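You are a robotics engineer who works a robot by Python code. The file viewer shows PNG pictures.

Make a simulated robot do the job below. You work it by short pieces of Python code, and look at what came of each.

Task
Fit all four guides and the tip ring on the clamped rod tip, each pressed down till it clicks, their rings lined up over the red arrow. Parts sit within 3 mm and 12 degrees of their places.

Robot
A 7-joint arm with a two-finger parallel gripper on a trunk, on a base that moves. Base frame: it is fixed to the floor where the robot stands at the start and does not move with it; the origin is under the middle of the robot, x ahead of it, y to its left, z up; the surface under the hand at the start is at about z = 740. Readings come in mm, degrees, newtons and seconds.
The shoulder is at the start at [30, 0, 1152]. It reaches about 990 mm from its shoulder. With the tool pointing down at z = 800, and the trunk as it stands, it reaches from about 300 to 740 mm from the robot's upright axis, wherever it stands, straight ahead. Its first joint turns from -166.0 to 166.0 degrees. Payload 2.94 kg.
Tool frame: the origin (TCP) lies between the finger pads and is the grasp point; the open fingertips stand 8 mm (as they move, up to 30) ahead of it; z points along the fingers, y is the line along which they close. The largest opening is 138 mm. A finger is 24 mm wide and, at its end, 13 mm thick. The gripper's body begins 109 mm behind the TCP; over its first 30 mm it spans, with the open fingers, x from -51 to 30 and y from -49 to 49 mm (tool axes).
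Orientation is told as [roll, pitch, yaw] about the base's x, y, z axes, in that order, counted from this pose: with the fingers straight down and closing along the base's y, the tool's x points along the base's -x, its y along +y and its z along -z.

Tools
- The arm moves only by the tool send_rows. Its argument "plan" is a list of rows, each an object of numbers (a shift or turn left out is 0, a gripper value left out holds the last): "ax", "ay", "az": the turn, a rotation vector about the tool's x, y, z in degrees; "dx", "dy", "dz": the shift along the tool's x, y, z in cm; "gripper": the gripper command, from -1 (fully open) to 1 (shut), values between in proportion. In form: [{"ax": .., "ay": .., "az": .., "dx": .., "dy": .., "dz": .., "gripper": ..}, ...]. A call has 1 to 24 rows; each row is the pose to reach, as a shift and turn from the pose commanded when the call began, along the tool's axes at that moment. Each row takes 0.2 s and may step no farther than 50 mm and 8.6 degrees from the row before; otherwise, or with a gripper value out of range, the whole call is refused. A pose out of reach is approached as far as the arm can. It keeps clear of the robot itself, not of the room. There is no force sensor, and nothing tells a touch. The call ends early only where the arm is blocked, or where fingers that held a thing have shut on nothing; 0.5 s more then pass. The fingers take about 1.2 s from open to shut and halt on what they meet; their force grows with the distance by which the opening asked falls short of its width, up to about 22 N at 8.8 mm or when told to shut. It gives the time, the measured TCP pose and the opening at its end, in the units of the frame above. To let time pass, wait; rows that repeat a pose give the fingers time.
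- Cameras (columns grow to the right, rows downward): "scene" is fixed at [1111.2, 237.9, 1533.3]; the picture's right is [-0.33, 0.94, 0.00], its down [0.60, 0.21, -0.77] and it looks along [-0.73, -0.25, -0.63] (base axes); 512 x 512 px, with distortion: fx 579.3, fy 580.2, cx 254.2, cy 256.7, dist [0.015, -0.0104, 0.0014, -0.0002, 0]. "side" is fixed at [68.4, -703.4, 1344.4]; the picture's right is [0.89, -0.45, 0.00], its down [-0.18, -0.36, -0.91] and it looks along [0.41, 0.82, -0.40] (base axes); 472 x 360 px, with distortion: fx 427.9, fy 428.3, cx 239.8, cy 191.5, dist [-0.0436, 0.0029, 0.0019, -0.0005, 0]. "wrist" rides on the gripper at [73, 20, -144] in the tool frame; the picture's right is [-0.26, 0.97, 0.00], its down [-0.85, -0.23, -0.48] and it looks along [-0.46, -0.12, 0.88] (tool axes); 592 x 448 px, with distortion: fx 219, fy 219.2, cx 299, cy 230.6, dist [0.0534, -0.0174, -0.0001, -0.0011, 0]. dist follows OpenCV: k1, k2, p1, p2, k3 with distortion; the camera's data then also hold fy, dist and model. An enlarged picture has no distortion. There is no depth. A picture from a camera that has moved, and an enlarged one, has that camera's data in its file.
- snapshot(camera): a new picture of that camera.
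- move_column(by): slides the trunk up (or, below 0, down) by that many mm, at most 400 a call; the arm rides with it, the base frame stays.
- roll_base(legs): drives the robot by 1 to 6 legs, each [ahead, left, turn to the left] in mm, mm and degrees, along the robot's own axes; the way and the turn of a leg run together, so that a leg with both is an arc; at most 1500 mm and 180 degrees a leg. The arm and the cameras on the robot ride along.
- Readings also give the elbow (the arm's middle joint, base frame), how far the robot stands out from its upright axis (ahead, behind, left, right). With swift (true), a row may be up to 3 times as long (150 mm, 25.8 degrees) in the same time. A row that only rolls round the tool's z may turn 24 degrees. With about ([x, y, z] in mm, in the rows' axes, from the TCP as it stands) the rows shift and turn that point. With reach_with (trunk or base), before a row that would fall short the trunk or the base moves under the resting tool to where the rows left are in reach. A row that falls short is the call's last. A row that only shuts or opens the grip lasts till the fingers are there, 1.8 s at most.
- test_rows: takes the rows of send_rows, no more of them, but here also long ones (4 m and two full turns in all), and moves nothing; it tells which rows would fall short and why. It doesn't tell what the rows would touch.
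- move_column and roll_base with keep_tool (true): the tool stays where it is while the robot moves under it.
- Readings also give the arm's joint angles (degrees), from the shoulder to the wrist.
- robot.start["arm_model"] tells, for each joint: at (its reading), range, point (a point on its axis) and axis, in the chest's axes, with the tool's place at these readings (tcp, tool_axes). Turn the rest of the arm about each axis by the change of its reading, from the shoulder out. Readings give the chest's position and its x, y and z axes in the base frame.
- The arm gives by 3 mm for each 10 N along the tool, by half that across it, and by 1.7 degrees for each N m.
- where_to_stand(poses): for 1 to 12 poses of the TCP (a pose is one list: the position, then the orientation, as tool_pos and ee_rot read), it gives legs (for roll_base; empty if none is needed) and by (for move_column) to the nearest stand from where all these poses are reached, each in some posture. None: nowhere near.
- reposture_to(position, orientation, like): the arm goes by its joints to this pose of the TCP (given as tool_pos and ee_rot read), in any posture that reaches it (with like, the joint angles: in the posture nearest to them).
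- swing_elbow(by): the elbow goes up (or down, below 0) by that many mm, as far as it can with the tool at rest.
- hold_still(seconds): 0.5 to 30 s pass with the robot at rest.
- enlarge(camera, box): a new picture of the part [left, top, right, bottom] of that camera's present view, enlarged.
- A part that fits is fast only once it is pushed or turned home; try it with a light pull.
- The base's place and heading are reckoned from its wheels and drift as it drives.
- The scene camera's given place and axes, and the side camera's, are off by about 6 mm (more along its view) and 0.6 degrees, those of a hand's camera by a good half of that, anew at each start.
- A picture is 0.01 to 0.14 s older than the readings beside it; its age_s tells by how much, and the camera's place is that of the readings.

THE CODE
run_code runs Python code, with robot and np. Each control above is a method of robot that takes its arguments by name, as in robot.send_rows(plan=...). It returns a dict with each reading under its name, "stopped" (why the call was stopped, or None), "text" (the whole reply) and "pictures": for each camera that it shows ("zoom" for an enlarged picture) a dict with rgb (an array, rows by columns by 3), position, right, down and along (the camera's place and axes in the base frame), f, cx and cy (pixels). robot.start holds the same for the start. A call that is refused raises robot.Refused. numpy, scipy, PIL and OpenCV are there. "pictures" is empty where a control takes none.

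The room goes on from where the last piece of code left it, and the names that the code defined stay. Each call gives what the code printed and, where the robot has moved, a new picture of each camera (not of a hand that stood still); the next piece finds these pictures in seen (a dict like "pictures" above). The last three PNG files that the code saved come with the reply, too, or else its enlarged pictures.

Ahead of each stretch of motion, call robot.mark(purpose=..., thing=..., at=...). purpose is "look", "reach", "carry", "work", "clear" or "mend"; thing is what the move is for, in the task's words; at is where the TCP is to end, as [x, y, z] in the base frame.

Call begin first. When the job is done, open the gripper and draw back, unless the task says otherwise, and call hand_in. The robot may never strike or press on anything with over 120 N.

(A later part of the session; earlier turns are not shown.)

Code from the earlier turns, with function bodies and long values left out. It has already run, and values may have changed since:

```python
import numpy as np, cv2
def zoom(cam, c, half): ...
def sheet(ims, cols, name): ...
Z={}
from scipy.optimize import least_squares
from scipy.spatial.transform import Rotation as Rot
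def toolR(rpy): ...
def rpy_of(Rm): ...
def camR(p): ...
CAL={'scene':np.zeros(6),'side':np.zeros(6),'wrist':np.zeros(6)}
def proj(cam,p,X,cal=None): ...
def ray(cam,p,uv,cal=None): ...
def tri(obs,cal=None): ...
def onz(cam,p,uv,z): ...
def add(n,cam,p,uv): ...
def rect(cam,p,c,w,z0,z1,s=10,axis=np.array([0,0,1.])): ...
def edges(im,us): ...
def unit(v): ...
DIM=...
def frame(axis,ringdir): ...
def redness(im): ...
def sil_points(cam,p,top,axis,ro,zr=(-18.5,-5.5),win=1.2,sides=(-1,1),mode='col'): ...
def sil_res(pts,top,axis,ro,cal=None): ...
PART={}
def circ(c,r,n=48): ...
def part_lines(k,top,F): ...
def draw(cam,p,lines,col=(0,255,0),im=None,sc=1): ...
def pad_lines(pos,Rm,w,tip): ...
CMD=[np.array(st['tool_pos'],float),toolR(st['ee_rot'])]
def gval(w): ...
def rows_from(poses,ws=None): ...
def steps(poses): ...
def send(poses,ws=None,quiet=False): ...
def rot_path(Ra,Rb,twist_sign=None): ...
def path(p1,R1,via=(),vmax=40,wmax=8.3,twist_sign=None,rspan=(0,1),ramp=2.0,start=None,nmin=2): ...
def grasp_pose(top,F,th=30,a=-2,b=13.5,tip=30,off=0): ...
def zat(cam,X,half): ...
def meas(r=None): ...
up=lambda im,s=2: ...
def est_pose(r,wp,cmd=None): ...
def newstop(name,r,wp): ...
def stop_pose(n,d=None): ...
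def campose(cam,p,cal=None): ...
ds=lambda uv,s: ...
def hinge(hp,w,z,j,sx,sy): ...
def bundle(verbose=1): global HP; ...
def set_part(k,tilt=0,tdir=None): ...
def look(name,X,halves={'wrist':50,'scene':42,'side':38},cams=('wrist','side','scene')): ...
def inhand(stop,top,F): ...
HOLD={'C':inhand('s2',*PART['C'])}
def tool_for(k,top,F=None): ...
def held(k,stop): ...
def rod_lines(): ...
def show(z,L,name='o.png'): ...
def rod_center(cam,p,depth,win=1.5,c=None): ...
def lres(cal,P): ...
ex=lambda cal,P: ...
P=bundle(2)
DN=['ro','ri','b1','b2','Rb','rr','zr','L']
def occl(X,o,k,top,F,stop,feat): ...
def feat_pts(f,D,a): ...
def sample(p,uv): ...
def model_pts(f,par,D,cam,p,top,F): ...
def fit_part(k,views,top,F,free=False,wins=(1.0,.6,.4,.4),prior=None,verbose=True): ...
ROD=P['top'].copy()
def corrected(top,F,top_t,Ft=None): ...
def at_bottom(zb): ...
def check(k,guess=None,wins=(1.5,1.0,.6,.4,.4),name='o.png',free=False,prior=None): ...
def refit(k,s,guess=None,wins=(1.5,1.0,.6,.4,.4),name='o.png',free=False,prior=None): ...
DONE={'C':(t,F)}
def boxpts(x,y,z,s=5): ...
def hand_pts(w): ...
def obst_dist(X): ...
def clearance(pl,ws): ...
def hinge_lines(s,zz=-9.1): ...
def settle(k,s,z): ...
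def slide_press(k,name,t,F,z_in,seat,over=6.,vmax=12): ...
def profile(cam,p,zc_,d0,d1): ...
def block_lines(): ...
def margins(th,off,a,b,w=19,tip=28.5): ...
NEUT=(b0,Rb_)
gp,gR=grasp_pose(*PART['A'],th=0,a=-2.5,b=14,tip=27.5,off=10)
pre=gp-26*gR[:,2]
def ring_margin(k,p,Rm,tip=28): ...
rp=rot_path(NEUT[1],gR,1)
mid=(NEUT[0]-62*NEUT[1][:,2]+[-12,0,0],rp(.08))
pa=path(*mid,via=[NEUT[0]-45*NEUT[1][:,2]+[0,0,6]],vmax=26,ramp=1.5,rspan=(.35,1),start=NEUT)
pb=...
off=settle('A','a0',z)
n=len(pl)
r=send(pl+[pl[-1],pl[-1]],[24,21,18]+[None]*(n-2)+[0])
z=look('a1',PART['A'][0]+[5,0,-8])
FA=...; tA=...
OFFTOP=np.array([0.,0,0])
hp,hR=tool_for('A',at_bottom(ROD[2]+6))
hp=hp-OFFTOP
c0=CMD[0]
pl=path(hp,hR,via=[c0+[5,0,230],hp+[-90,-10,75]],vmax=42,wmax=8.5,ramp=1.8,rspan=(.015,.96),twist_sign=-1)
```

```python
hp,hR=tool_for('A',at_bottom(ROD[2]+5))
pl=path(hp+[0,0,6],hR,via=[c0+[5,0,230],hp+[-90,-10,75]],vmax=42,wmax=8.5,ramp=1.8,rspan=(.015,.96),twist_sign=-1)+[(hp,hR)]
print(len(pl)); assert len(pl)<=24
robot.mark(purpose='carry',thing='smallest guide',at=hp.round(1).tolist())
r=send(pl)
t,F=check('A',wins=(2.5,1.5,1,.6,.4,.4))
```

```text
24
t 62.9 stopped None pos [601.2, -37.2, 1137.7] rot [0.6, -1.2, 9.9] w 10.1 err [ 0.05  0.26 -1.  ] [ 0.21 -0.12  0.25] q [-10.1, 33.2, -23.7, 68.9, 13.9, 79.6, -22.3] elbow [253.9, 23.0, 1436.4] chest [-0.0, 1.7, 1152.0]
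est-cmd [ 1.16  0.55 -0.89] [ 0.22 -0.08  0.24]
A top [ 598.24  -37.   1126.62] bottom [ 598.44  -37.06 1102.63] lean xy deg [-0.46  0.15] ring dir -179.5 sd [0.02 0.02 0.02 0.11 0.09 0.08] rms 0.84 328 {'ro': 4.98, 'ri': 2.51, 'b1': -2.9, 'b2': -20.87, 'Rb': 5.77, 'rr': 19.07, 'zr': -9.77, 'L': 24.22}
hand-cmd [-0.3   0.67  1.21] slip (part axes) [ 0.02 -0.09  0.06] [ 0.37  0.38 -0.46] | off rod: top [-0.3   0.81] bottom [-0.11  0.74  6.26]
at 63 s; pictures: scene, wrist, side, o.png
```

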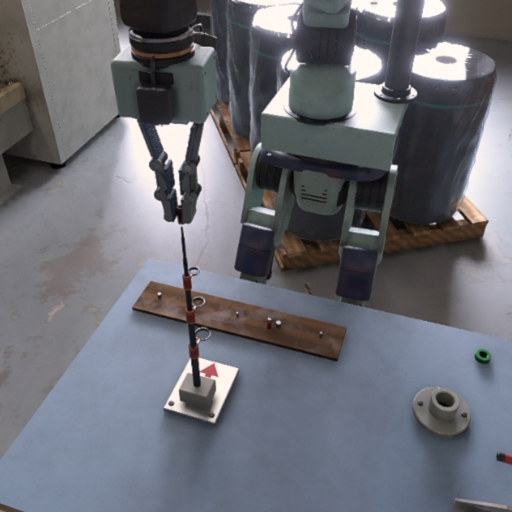

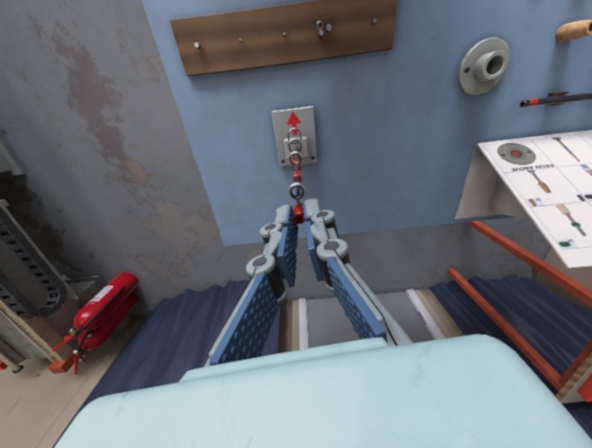

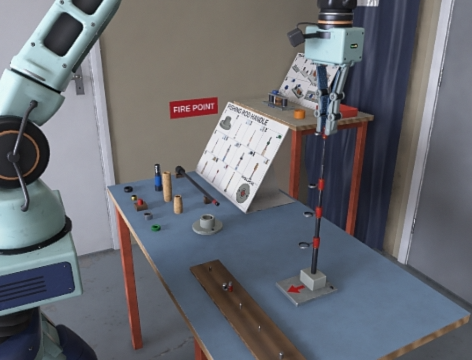

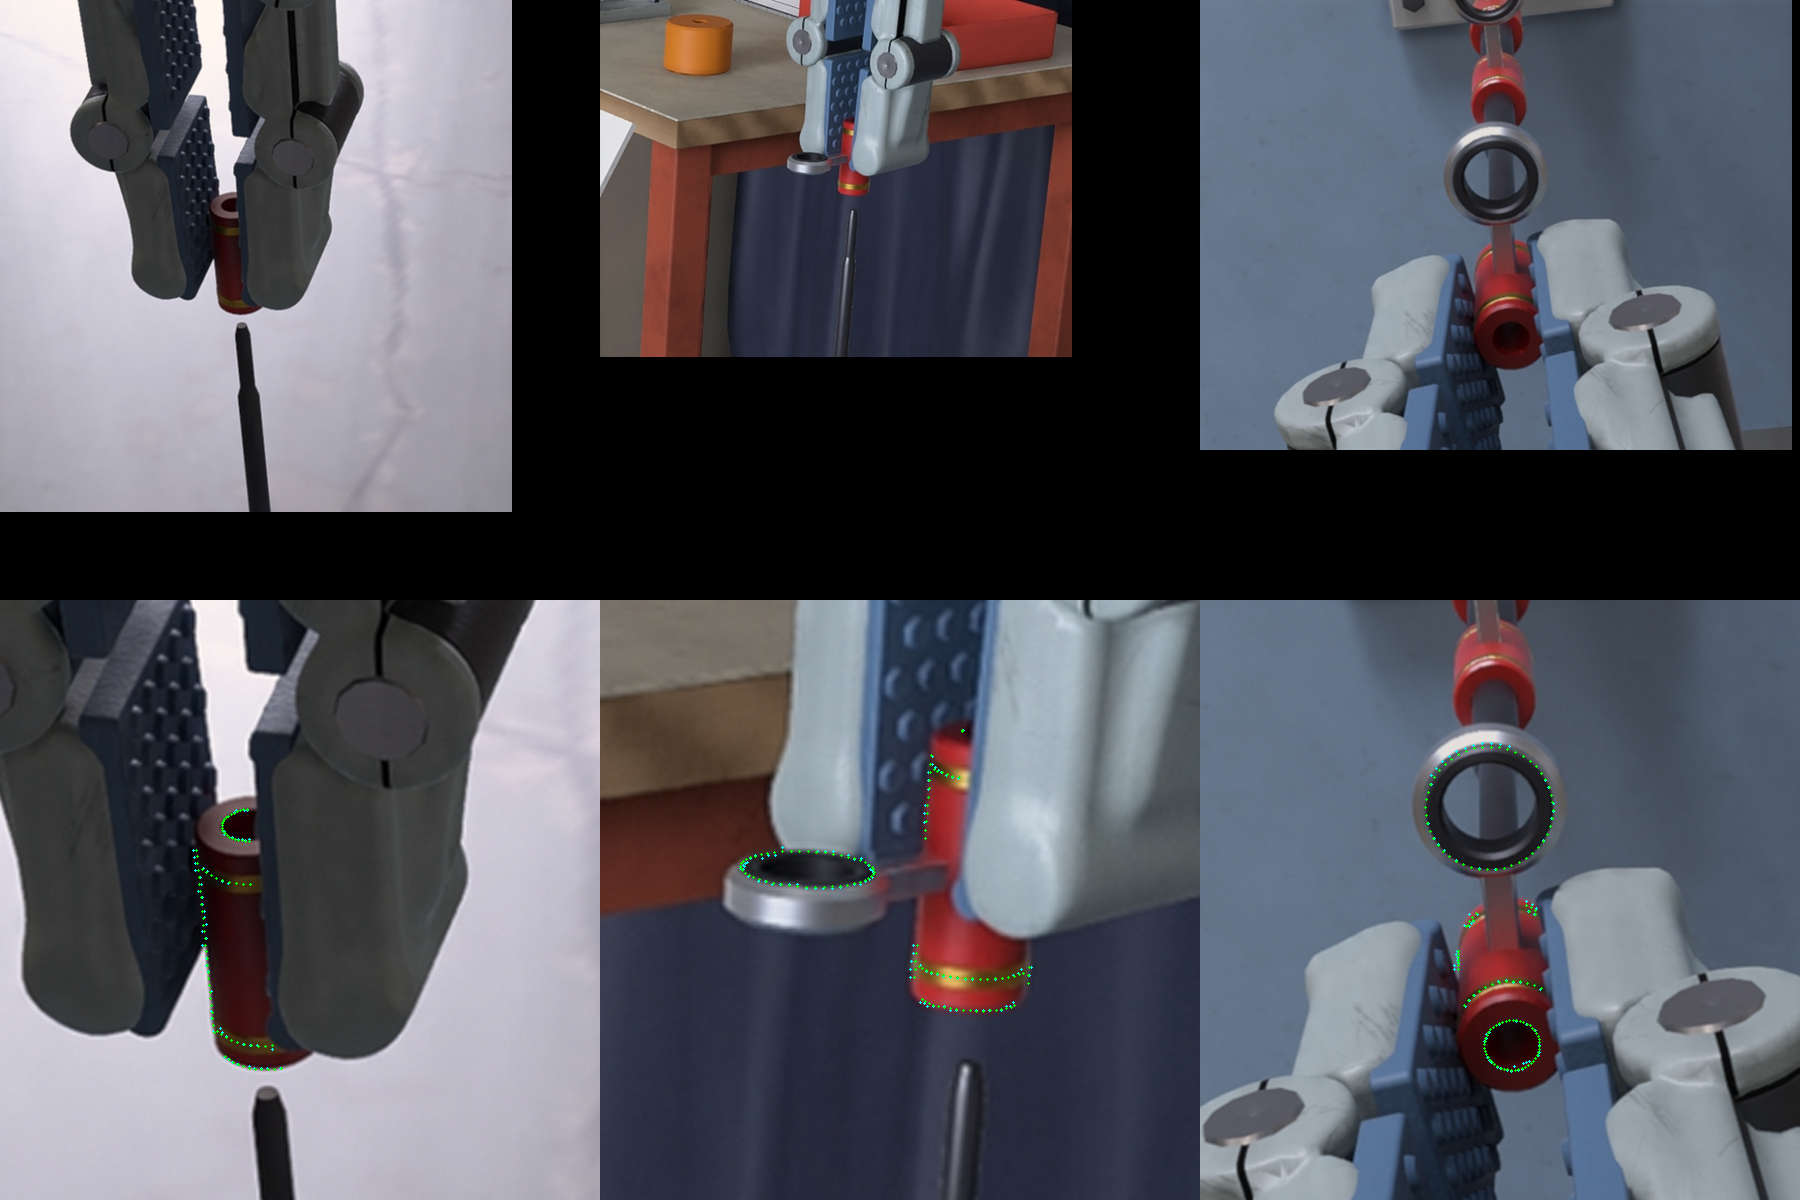

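```python
ROD[:2]+=[.08,.03]
p1,R1=corrected(t,F,at_bottom(ROD[2]+3)); p2,R2=corrected(t,F,at_bottom(1084))
robot.mark(purpose='carry',thing='smallest guide',at=(p2-[0,0,38]).round(1).tolist())
pl=[(p1,R1)]+path(p2,R2,vmax=6,ramp=2,start=(p1,R1))
r=send(pl); t,F=check('A')
```

```text
t 64.5 stopped None pos [602.6, -38.3, 1121.2] rot [0.5, -0.7, 9.8] w 10.1 err [ 0.97 -0.04  1.14] [-0.12 -0.1  -0.08] q [-10.1, 34.1, -23.4, 70.5, 13.9, 77.5, -22.5] elbow [253.9, 26.9, 1432.2] chest [0.1, 1.7, 1152.0]
est-cmd [1.63 0.17 0.44] [-0.12 -0.07 -0.05]
A top [ 598.34  -38.11 1107.08] bottom [ 598.4   -38.24 1083.08] lean xy deg [-0.15  0.33] ring dir -179.5 sd [0.02 0.02 0.02 0.11 0.09 0.08] rms 0.8 324 {'ro': 4.98, 'ri': 2.51, 'b1': -2.9, 'b2': -20.87, 'Rb': 5.77, 'rr': 19.09, 'zr': -9.76, 'L': 24.22}
hand-cmd [-0.57  0.4   0.26] slip (part axes) [ 0.02 -0.    0.03] [-0.    0.16 -0.01] | off rod: top [-0.29 -0.33] bottom [ -0.23  -0.47 -13.29]
at 65 s; pictures: scene, wrist, side, o.png
```

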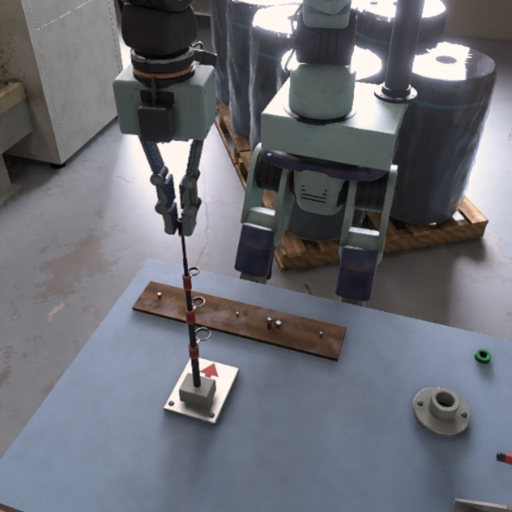

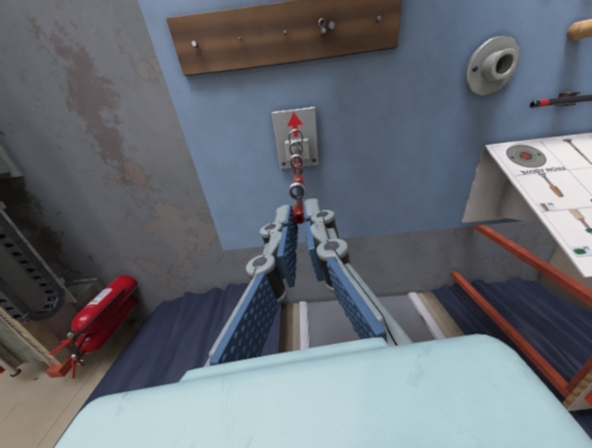

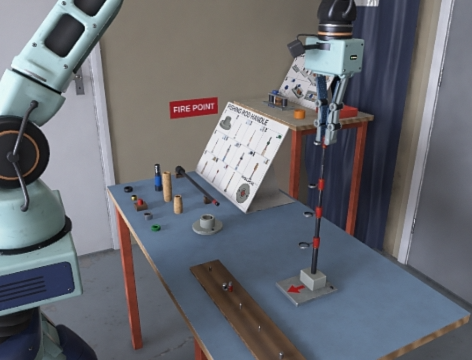

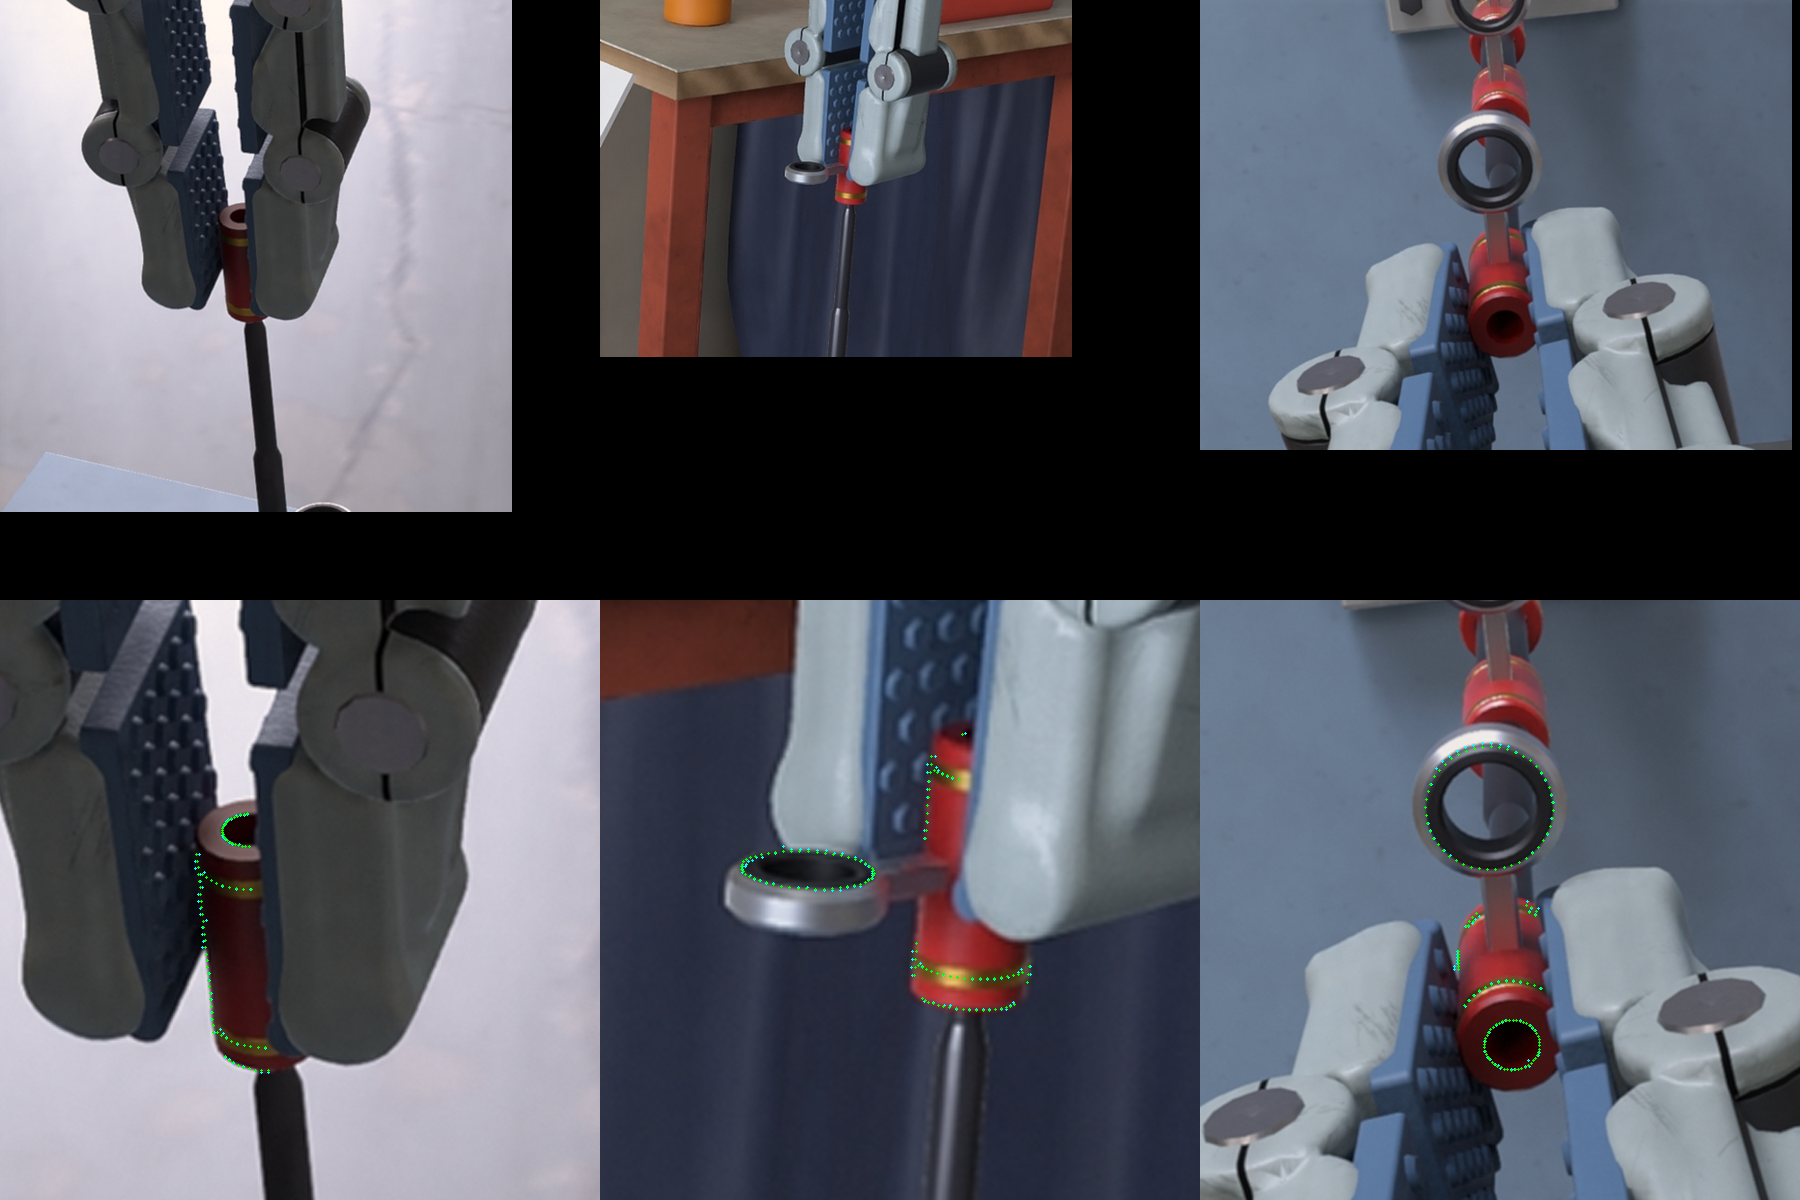

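```python
def slide_press(k,name,t,F,z_in,seat,over=6.,vmax=12,lat=0.):
    p1,R1=corrected(t,F,at_bottom(z_in)); b0,_=corrected(t,F,at_bottom(seat))
    robot.mark(purpose='work',thing=name,at=b0.round(1).tolist())
    pl=[(p1,R1)]+path(b0+[0,0,3],R1,vmax=vmax,ramp=2,start=(p1,R1))+[(b0+[dx*lat,0,dz],R1) for dx,dz in [(0,.5),(.25,-over*.3),(.66,-over*.68),(1,-over)]]
    send(pl); return b0,R1
b0,Rb_=slide_press('A','smallest guide',t,F,1080.5,1045.7,over=6.3,vmax=9)
t,F=check('A',wins=(2.5,1.5,1,.6,.4,.4))
```

```text
t 66.9 stopped None pos [602.5, -37.0, 1083.2] rot [0.8, -0.8, 10.5] w 10.1 err [0.54 0.98 6.83] [-0.14 -0.3   0.34] q [-9.6, 35.6, -22.4, 74.4, 14.7, 72.3, -23.8] elbow [264.9, 23.3, 1426.9] chest [-2.8, -0.1, 1153.0]
est-cmd [1.26 0.22 6.06] [-0.06 -0.29  0.3 ]
A top [ 598.65  -37.77 1069.61] bottom [ 598.72  -37.7  1045.61] lean xy deg [-0.15 -0.17] ring dir -178.8 sd [0.02 0.02 0.03 0.12 0.1  0.08] rms 0.89 316 {'ro': 4.97, 'ri': 2.5, 'b1': -2.89, 'b2': -20.86, 'Rb': 5.78, 'rr': 19.06, 'zr': -9.76, 'L': 24.24}
hand-cmd [-0.59  0.36  6.45] slip (part axes) [-0.   -0.04  0.02] [-0.11 -0.07  0.09] | off rod: top [0.03 0.01] bottom [  0.09   0.08 -50.75]
at 67 s; pictures: scene, wrist, side, o.png
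```

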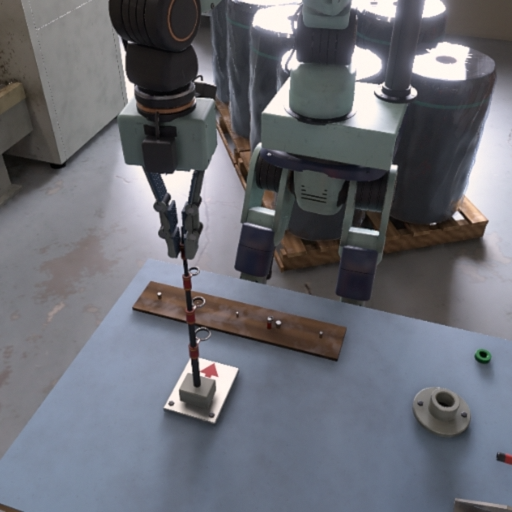

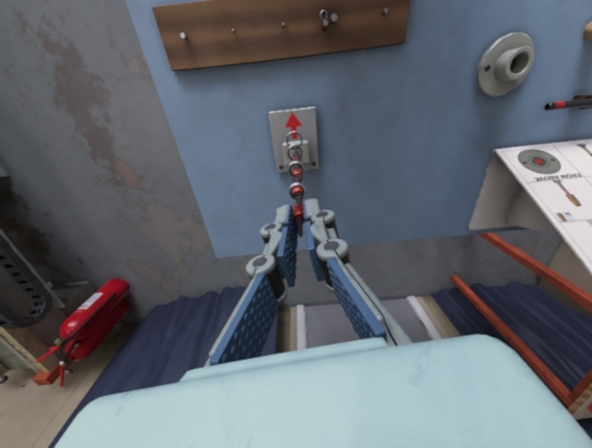

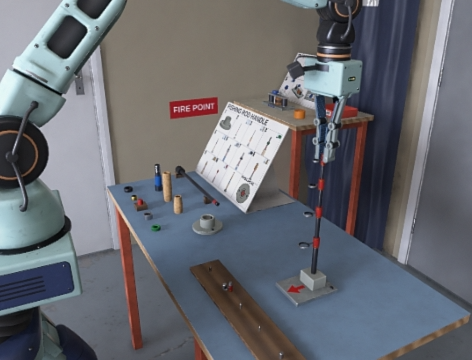

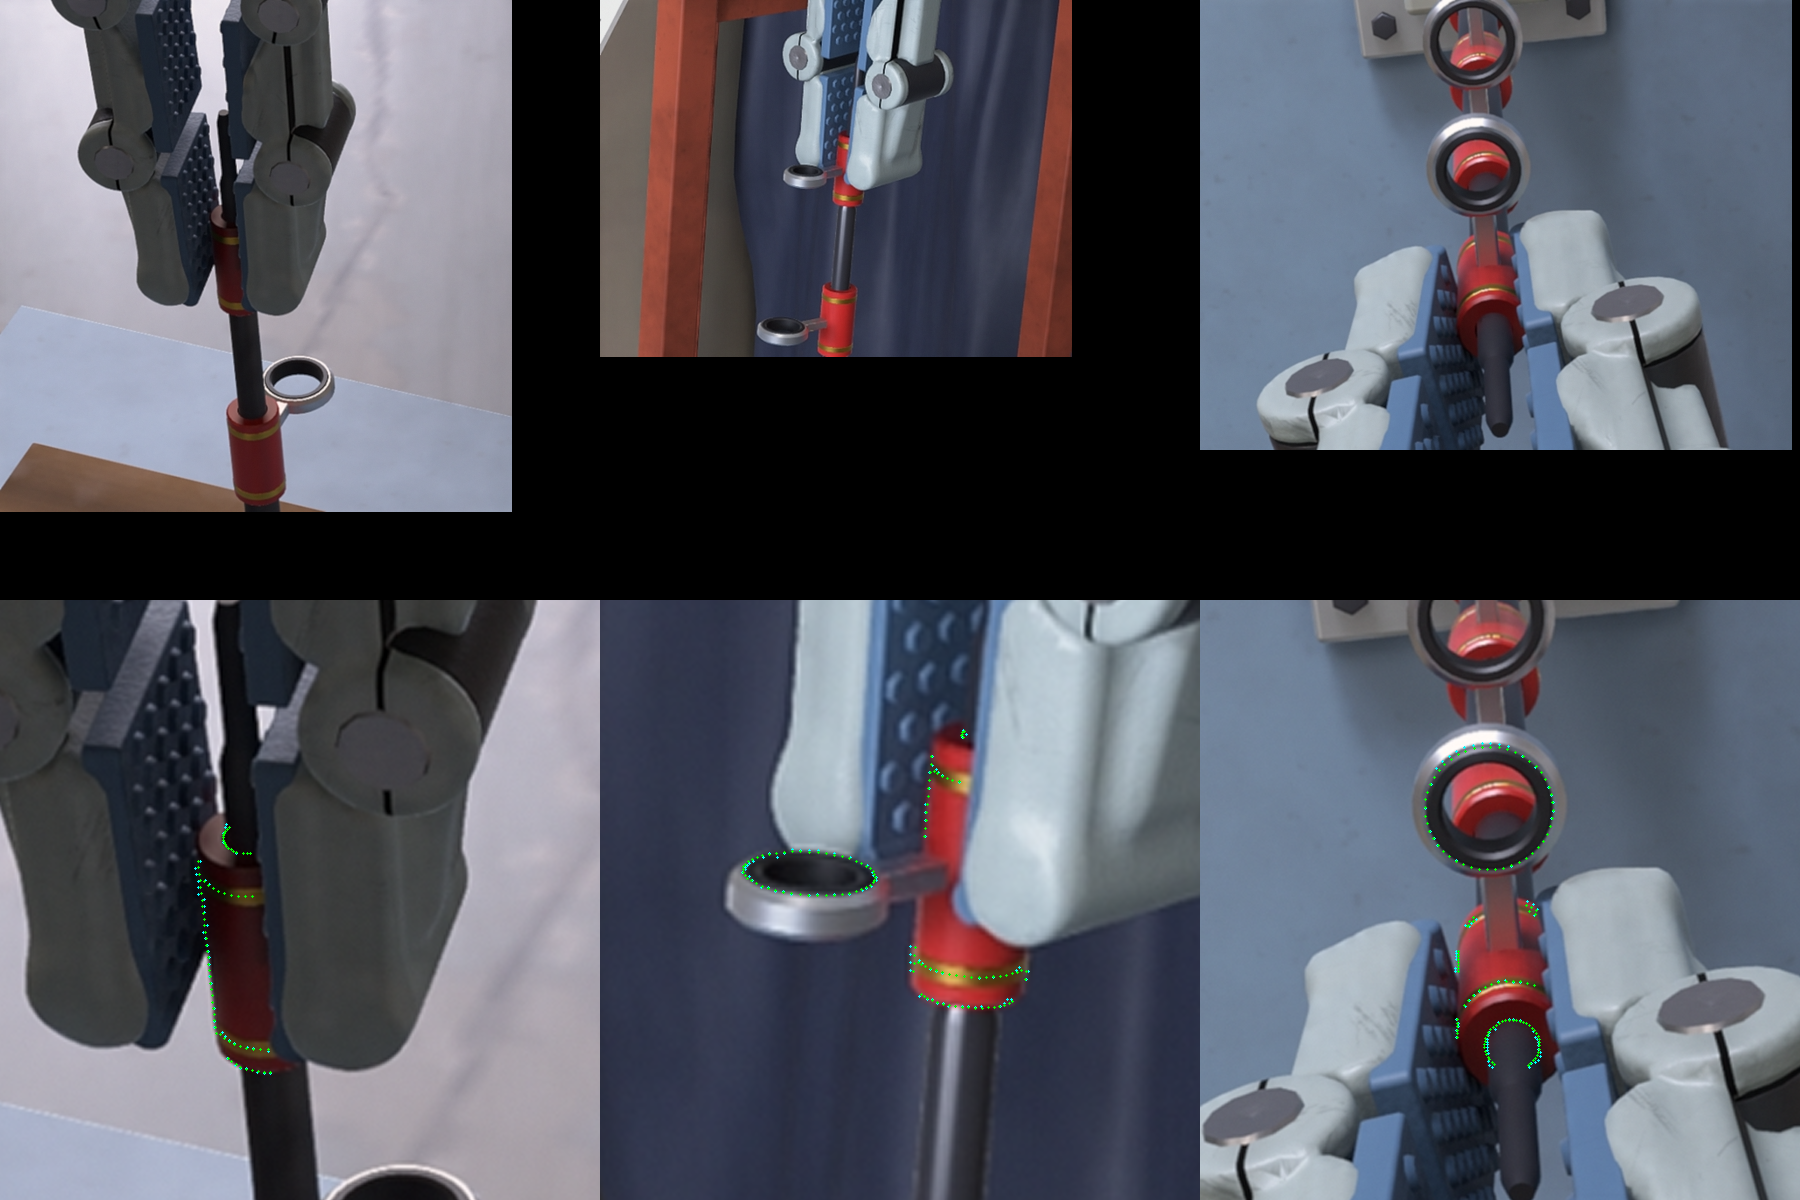

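```python
robot.mark(purpose='work',thing='smallest guide',at=(b0+[0,0,1.8]).round(1).tolist())
r=send([(b0+[0,0,-2],Rb_),(b0+[0,0,1.8],Rb_)])
t,F=check('A',guess=(t,F),wins=(2,1.5,1,.6,.4,.4),name='p.png')
NEUT=(b0,Rb_); DONE['A']=(t,F)
def fit_part(k,views,top,F,free=False,wins=(1.0,.6,.4,.4),prior=None,verbose=True):
    D=dict(DIM[k]); top=top.copy(); F=F.copy()
    for win in wins:
        M=[]
        for cam,p,stop in views:
            o,_=campose(cam,p); ppm=p['f']/np.linalg.norm(top-o)
            for f in ['ri','b1','b2','L','Rb','sil']:
                if f=='sil':
                    par=np.array([(zz,s) for zz in np.arange(-22.5,-8.5 if k=='B' else -1.5,.6) for s in(-1,1)]); par2=par+[.01,0]
                else: par=np.linspace(0,2*np.pi,48,endpoint=False); par2=par+.002
                X=model_pts(f,par,D,cam,p,top,F); uv=proj(cam,p,X); t=proj(cam,p,model_pts(f,par2,D,cam,p,top,F))-uv
                n=np.stack([t[:,1],-t[:,0]],1)/np.linalg.norm(t,axis=1)[:,None]
                Xo=model_pts(f,par,dict(D,ro=D['ro']+.4),cam,p,top,F) if f=='sil' else X
                ok=~occl(Xo,o,k,top,F,stop,f)
                if f in('b1','b2','L'):
                    v=(o-top)@F; ok&=(np.cos(par)*v[0]+np.sin(par)*v[1])/np.hypot(v[0],v[1])>.4
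                H,W=p['rgb'].shape[:2]; ok&=(uv[:,0]>8)&(uv[:,0]<W-8)&(uv[:,1]>8)&(uv[:,1]<H-8)
                if ok.sum()<1: continue
                par,uv,n=par[ok],uv[ok],n[ok]
                if f=='b2' or (f=='b1' and k!='B'):
                    ts=np.linspace(-1,1,61)*(win+.8)*ppm; S=sample(p,uv[:,None]+ts[None,:,None]*n[:,None])
                    y=(S[...,1]-S[...,2])/(S.sum(-1)+30); good=y.max(1)>.05; y=np.clip(y-.45*y.max(1)[:,None],0,None)+1e-9; dt=(y*ts).sum(1)/y.sum(1)
                else:
                    ts=np.linspace(-1,1,41)*max(win*ppm,1.5); S=sample(p,uv[:,None]+ts[None,:,None]*n[:,None])
                    g=np.linalg.norm(np.gradient(cv2.GaussianBlur(S,(7,1),1.5),axis=1),axis=2); j=g.argmax(1); dt=ts[j]; good=(j>1)&(j<39)&(g.max(1)/(ts[1]-ts[0])>2.5)
                if good.any(): M.append((cam,p,f,par[good],(uv+dt[:,None]*n)[good],n[good],np.hypot(.5,.06*ppm)))
        def un(v):
            F2=Rot.from_rotvec(np.radians(v[3:6])).as_matrix()@F; D2=dict(D)
            for i,nm in enumerate(DN): D2[nm]=D[nm]+v[6+i]
            return top+v[:3],F2,D2
        def res(v):
            t2,F2,D2=un(v)
            r=[((proj(cam,p,model_pts(f,par,D2,cam,p,t2,F2))-uv)*n).sum(1)/s for cam,p,f,par,uv,n,s in M]
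            r=np.concatenate(r); r=np.sign(r)*np.sqrt(2*np.log1p(r*r/2))
            return np.r_[r,[(D2[nm]-DIM[k][nm])/(.3 if free else .03) for nm in DN],prior(t2,F2) if prior else []]
        s=least_squares(res,np.zeros(14)); top,F,D=un(s.x)
    sd=np.sqrt(np.diag(np.linalg.pinv(s.jac.T@s.jac)))
    if free: DIM[k].update(D)
    if verbose: print(k,'top',top.round(2),'bottom',(top-24*F[:,2]).round(2),'lean xy deg',np.degrees(np.arcsin(F[:2,2])).round(2),'ring dir',np.degrees(np.arctan2(F[1,0],F[0,0])).round(1),'sd',sd[:6].round(2),'rms',np.sqrt(np.mean(s.fun**2)).round(2),len(s.fun),{n:round(D[n],2) for n in DN})
    ims=[]
    for cam,p,stop in views:
        o,_=campose(cam,p); ppm=p['f']/np.linalg.norm(top-o); sc=(14 if k=='B' else 11)/ppm; c=proj(cam,p,top+F@[D['rr']*.45,0,-16])[0]
        A=np.array([[sc,0,300-sc*c[0]],[0,sc,300-sc*c[1]]]); im=cv2.warpAffine(p['rgb'],A,(600,600),flags=cv2.INTER_CUBIC)
        for cm,pp,f,par,uv,n,_ in M:
            if pp is p:
                for a,b in zip(proj(cam,p,model_pts(f,par,D,cam,p,top,F)),uv):
                    cv2.circle(im,tuple(int(x) for x in np.round(A@np.r_[b,1])),1,(0,255,255),-1); cv2.circle(im,tuple(int(x) for x in np.round(A@np.r_[a,1])),1,(0,255,0),-1)
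        ims.append(im)
    return top,F,ims
DIM['B'].update(ri=3.1,b1=-8,b2=-21.5,L=24.3,Rb=4.0); set_part('B')
zb={c:zat(c,P['Bt']+[0,0,-10],36) for c in('scene','side')}
for _ in range(2):
    tB,FB,ims=fit_part('B',[(c,zb[c],None) for c in zb]+[('wrist',Z['B','wrist'],None)],*PART['B'],free=True,prior=lambda a,b:np.degrees(b[:2,2])/.05)
PART['B']=(tB,frame(np.array([0,0,1.]),FB[:,0]))
L=[circ(P['peg']-[0,0,dz],4.7) for dz in(.7,12)]
sheet(ims+[draw(c,Z['B',c],L) for c in CAL],3,'o.png'); print((P['peg']-tB)@PART['B'][1])
```

```text
t 67.5 stopped None pos [602.6, -37.0, 1083.2] rot [0.9, -0.6, 10.4] w 10.1 err [ 0.64  0.98 -1.27] [-0.07 -0.09  0.24] q [-9.7, 35.3, -22.4, 74.5, 14.5, 72.5, -23.7] elbow [264.1, 27.5, 1426.5] chest [0.1, 0.5, 1152.6]
est-cmd [ 1.01 -0.05 -1.17] [-0.07 -0.09  0.24]
A top [ 598.66  -37.77 1069.65] bottom [ 598.75  -37.67 1045.65] lean xy deg [-0.21 -0.24] ring dir -178.8 sd [0.02 0.02 0.03 0.12 0.1  0.09] rms 0.9 318 {'ro': 4.98, 'ri': 2.5, 'b1': -2.89, 'b2': -20.87, 'Rb': 5.77, 'rr': 19.06, 'zr': -9.75, 'L': 24.24}
hand-cmd [-0.51  0.36 -1.64] slip (part axes) [ 0.04 -0.    0.02] [-0.08  0.26  0.04] | off rod: top [0.03 0.  ] bottom [  0.12   0.1  -50.72]
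B top [415.64  24.04 772.86] bottom [415.65  24.07 748.86] lean xy deg [-0.01 -0.07] ring dir -172.6 sd [0.02 0.02 0.03 0.04 0.05 0.13] rms 0.79 541 {'ro': 4.17, 'ri': 3.14, 'b1': -7.29, 'b2': -21.03, 'Rb': 4.25, 'rr': 11.98, 'zr': -10.1, 'L': 24.51}
B top [415.65  24.04 772.85] bottom [415.65  24.07 748.85] lean xy deg [-0.01 -0.06] ring dir -172.6 sd [0.02 0.02 0.03 0.04 0.05 0.13] rms 0.77 541 {'ro': 4.16, 'ri': 3.14, 'b1': -7.26, 'b2': -21.02, 'Rb': 4.25, 'rr': 11.99, 'zr': -10.09, 'L': 24.49}
[  5.98750034 -15.96789531 -11.98377694]
at 68 s; pictures: scene, wrist, side, p.png, o.png
```

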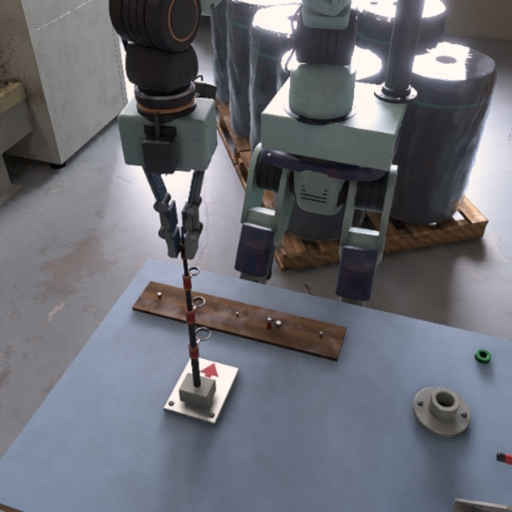

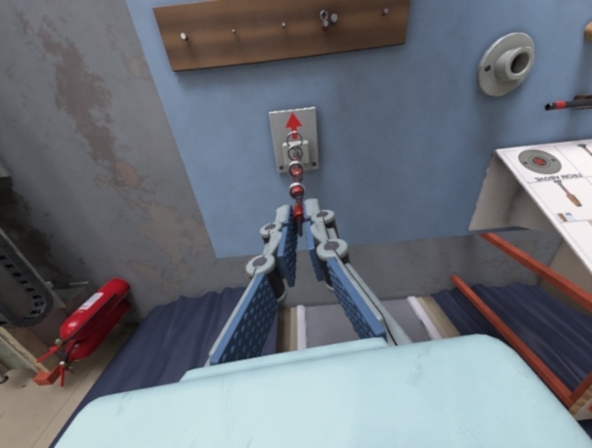

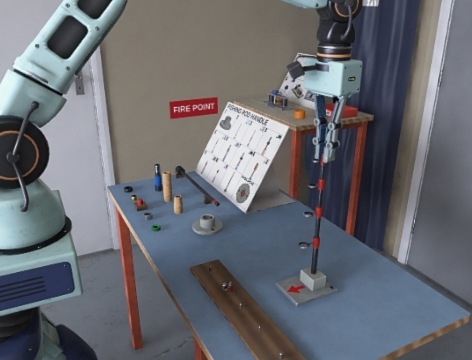

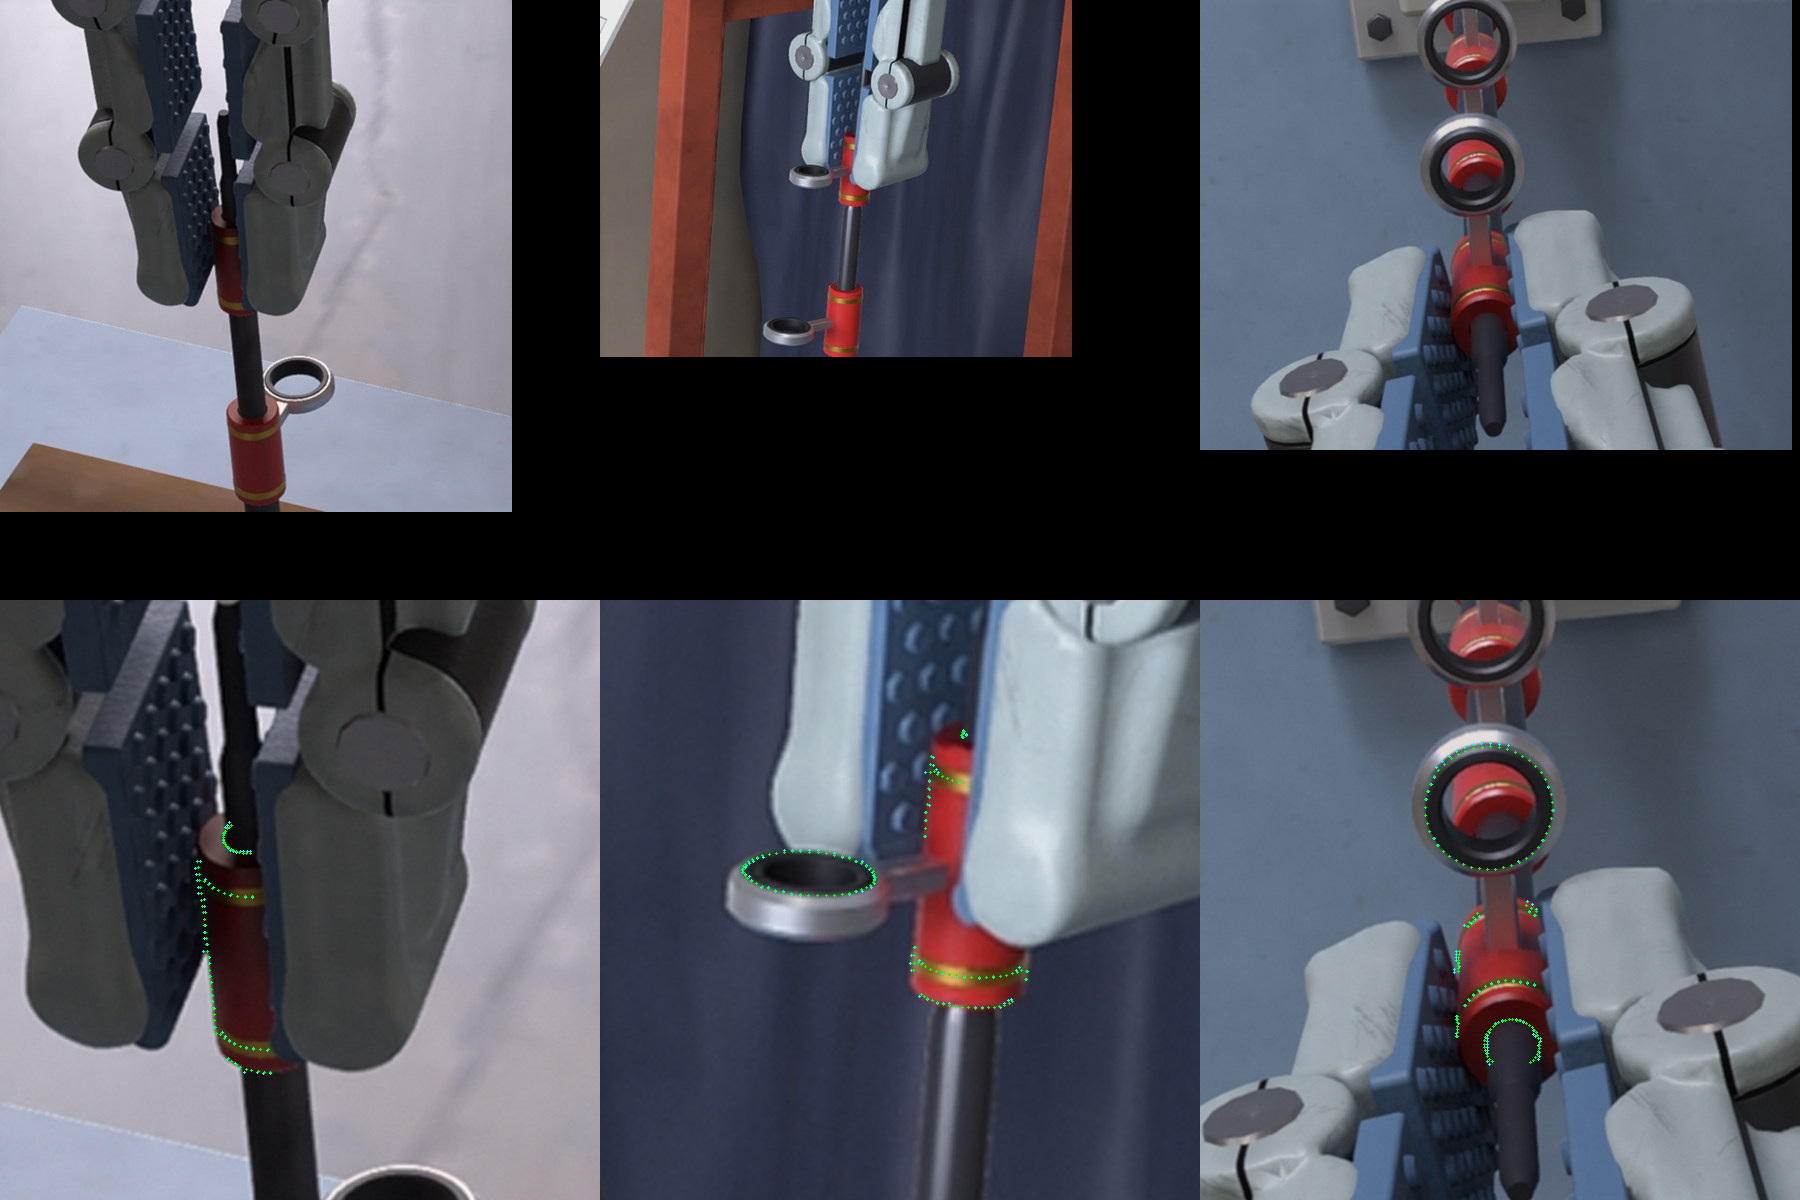

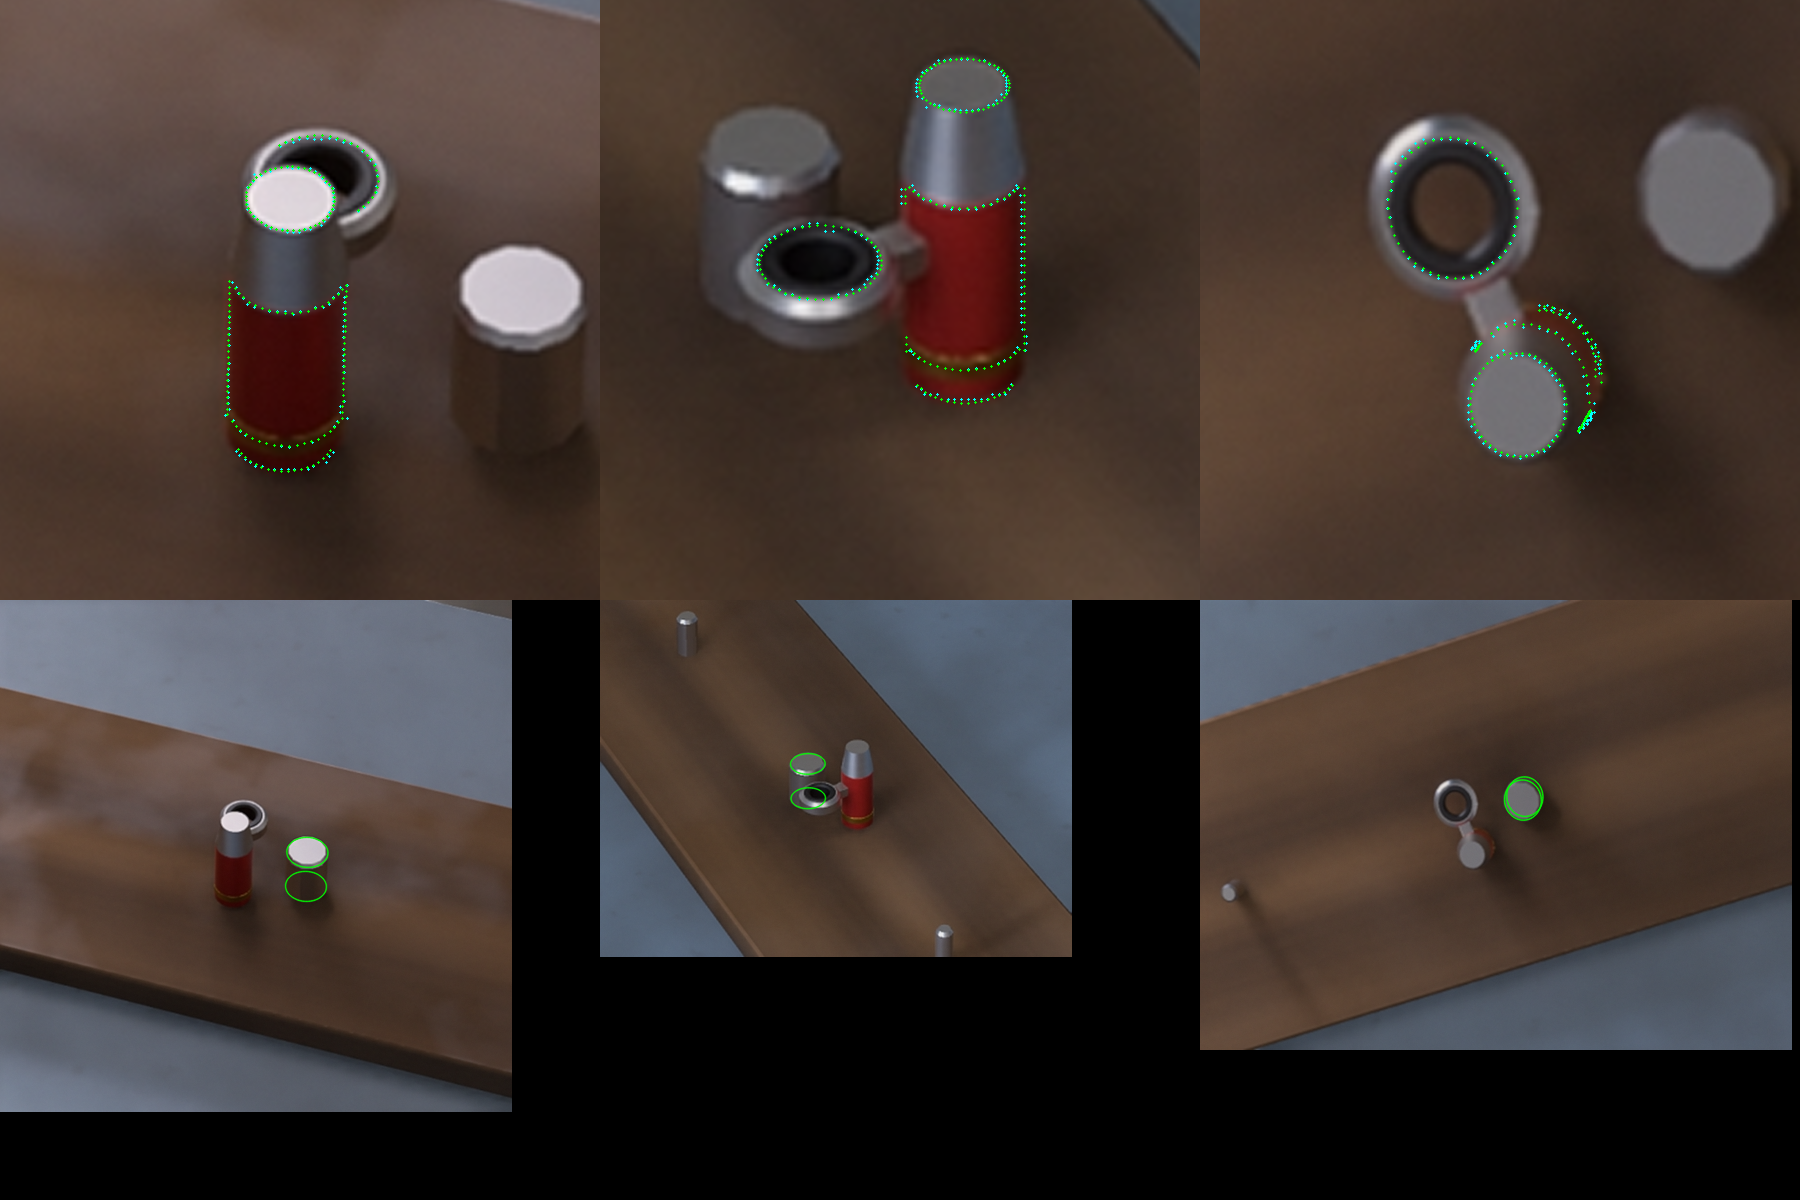

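```python
DIM['B']['R']=5.55
gp,gR=grasp_pose(*PART['B'],th=0,a=-7.6,b=17,tip=27,off=-17.5); pre=gp-22*gR[:,2]
print(gp,rpy_of(gR),ring_margin('B',gp,gR),'peg margin',((P['peg']-gp)@gR)[0]-4.7-12)
c0=NEUT[0]
pl=path(pre,gR,via=[c0+[-120,-22,35],pre+[0,0,150]],vmax=38,ramp=2.5,rspan=(.12,.95),start=NEUT)
ws=[30 if i<4 else max(20,30-5*(i-3)) for i in range(len(pl))]
clearance(pl,ws); print(robot.test_rows(plan=rows_from(pl+[(gp,gR)]))['text'])
```

```text
[423.13123019  22.70548646 782.84995713] [  0.           0.         -10.10787609] 1.4111502735495052 peg margin 1.4120192936985703
1 [ 592.  -40. 1085.] [ 1. -1. 10.] (5.0, 'fing', 'ringA')
2 [ 569.  -42. 1087.] [ 1. -1. 10.] (5.8, 'fing', 'ringA')
3 [ 534.  -40. 1080.] [ 1. -0.  9.] (10.3, 'fing', 'ringA')
4 [ 505.  -33. 1062.] [ 1. -0.  6.] (36.2, 'fing', 'ringA')
5 [ 482.  -24. 1036.] [ 1. -0.  4.] (60.4, 'fing', 'ringD')
6 [ 464.  -14. 1007.] [ 1. -0.  2.] (77.0, 'body', 'rod')
7 [451.  -4. 975.] [ 1. -0. -0.] (73.7, 'body', 'ringA')
8 [440.   4. 943.] [ 0. -0. -2.] (76.1, 'body', 'ringA')
9 [433.  12. 909.] [ 0. -0. -5.] (86.6, 'body', 'ringA')
10 [427.  18. 874.] [ 0. -0. -7.] (89.9, 'body', 'ringD')
11 [424.  21. 839.] [ 0. -0. -9.] (69.9, 'fing', 'table')
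12 [423.  23. 815.] [  0.  -0. -10.] (45.8, 'fing', 'table')
13 [423.  23. 805.] [  0.  -0. -10.] (35.8, 'fing', 'table')
every row is in reach
at 68 s; pictures: scene, wrist, side
```

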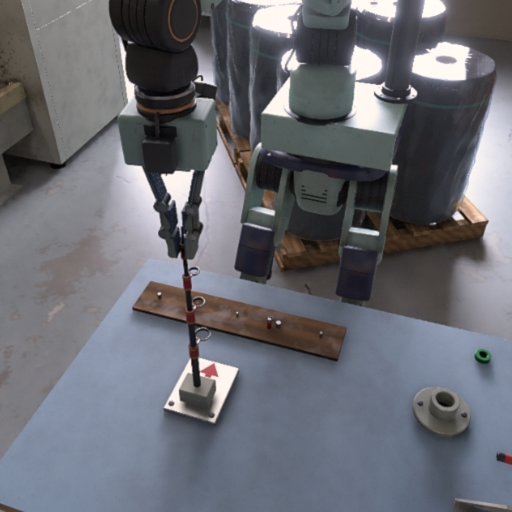

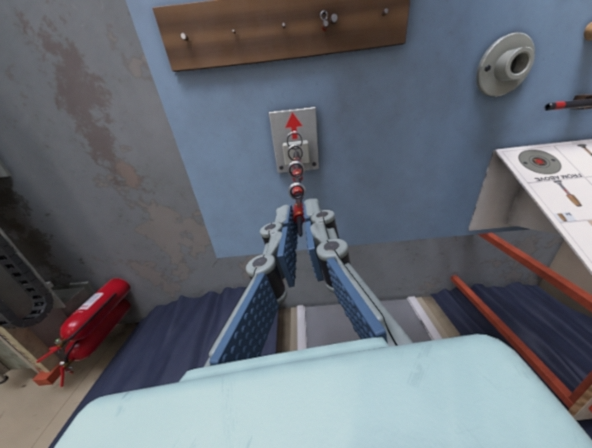

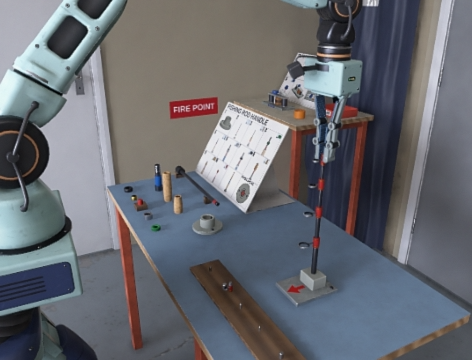

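```python
pl=path(pre,gR,via=[c0+[-120,-26,65],pre+[0,0,150]],vmax=38,ramp=2.8,rspan=(.12,.95),start=NEUT)
ws=[32 if i<4 else max(20,32-6*(i-3)) for i in range(len(pl))]
robot.mark(purpose='clear',thing='smallest guide',at=NEUT[0].round(1).tolist())
r=send([NEUT,NEUT],[None,32])
robot.mark(purpose='reach',thing='tip ring',at=gp.round(1).tolist())
r=send(pl,ws)
z=look('b0',PART['B'][0]+[0,0,8]); zb0=z
off=settle('B','b0',z)
show(z,part_lines('B',*PART['B'])+hinge_lines('b0',-9.8)+pad_lines(*stop_pose('b0'),r['width']+.6,27.3))
```

```text
t 68.2 stopped None pos [602.6, -37.1, 1083.5] rot [0.9, -0.7, 10.4] w 32.2 err [0.64 0.88 0.83] [-0.05 -0.18  0.24] q [-9.7, 35.3, -22.4, 74.5, 14.5, 72.4, -23.7] elbow [264.7, 27.7, 1429.1] chest [-0.1, 0.4, 1152.9]
t 71.2 stopped None pos [424.8, 22.1, 804.2] rot [-0.1, 0.0, -10.0] w 20.0 err [ 1.67 -0.61 -0.65] [-0.1   0.02  0.11] q [-14.4, 41.8, -12.8, 122.3, 27.4, 18.7, -11.3] elbow [286.5, 58.8, 1398.3] chest [0.0, 0.4, 1152.9]
est-cmd [ 1.95 -0.65 -0.78] [-0.05  0.08  0.07]
B top [416.29  23.18 773.22] bottom [416.6   23.1  749.22] lean xy deg [-0.73  0.2 ] ring dir -172.7 sd [0.02 0.02 0.05 0.1  0.13 0.12] rms 0.89 188 {'ro': 4.28, 'ri': 3.13, 'b1': -7.25, 'b2': -21.02, 'Rb': 4.25, 'rr': 11.98, 'zr': -10.09, 'L': 24.48}
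hand-cmd [ 1.15  0.25 -1.15]
at 71 s; pictures: scene, wrist, side, o.png
```

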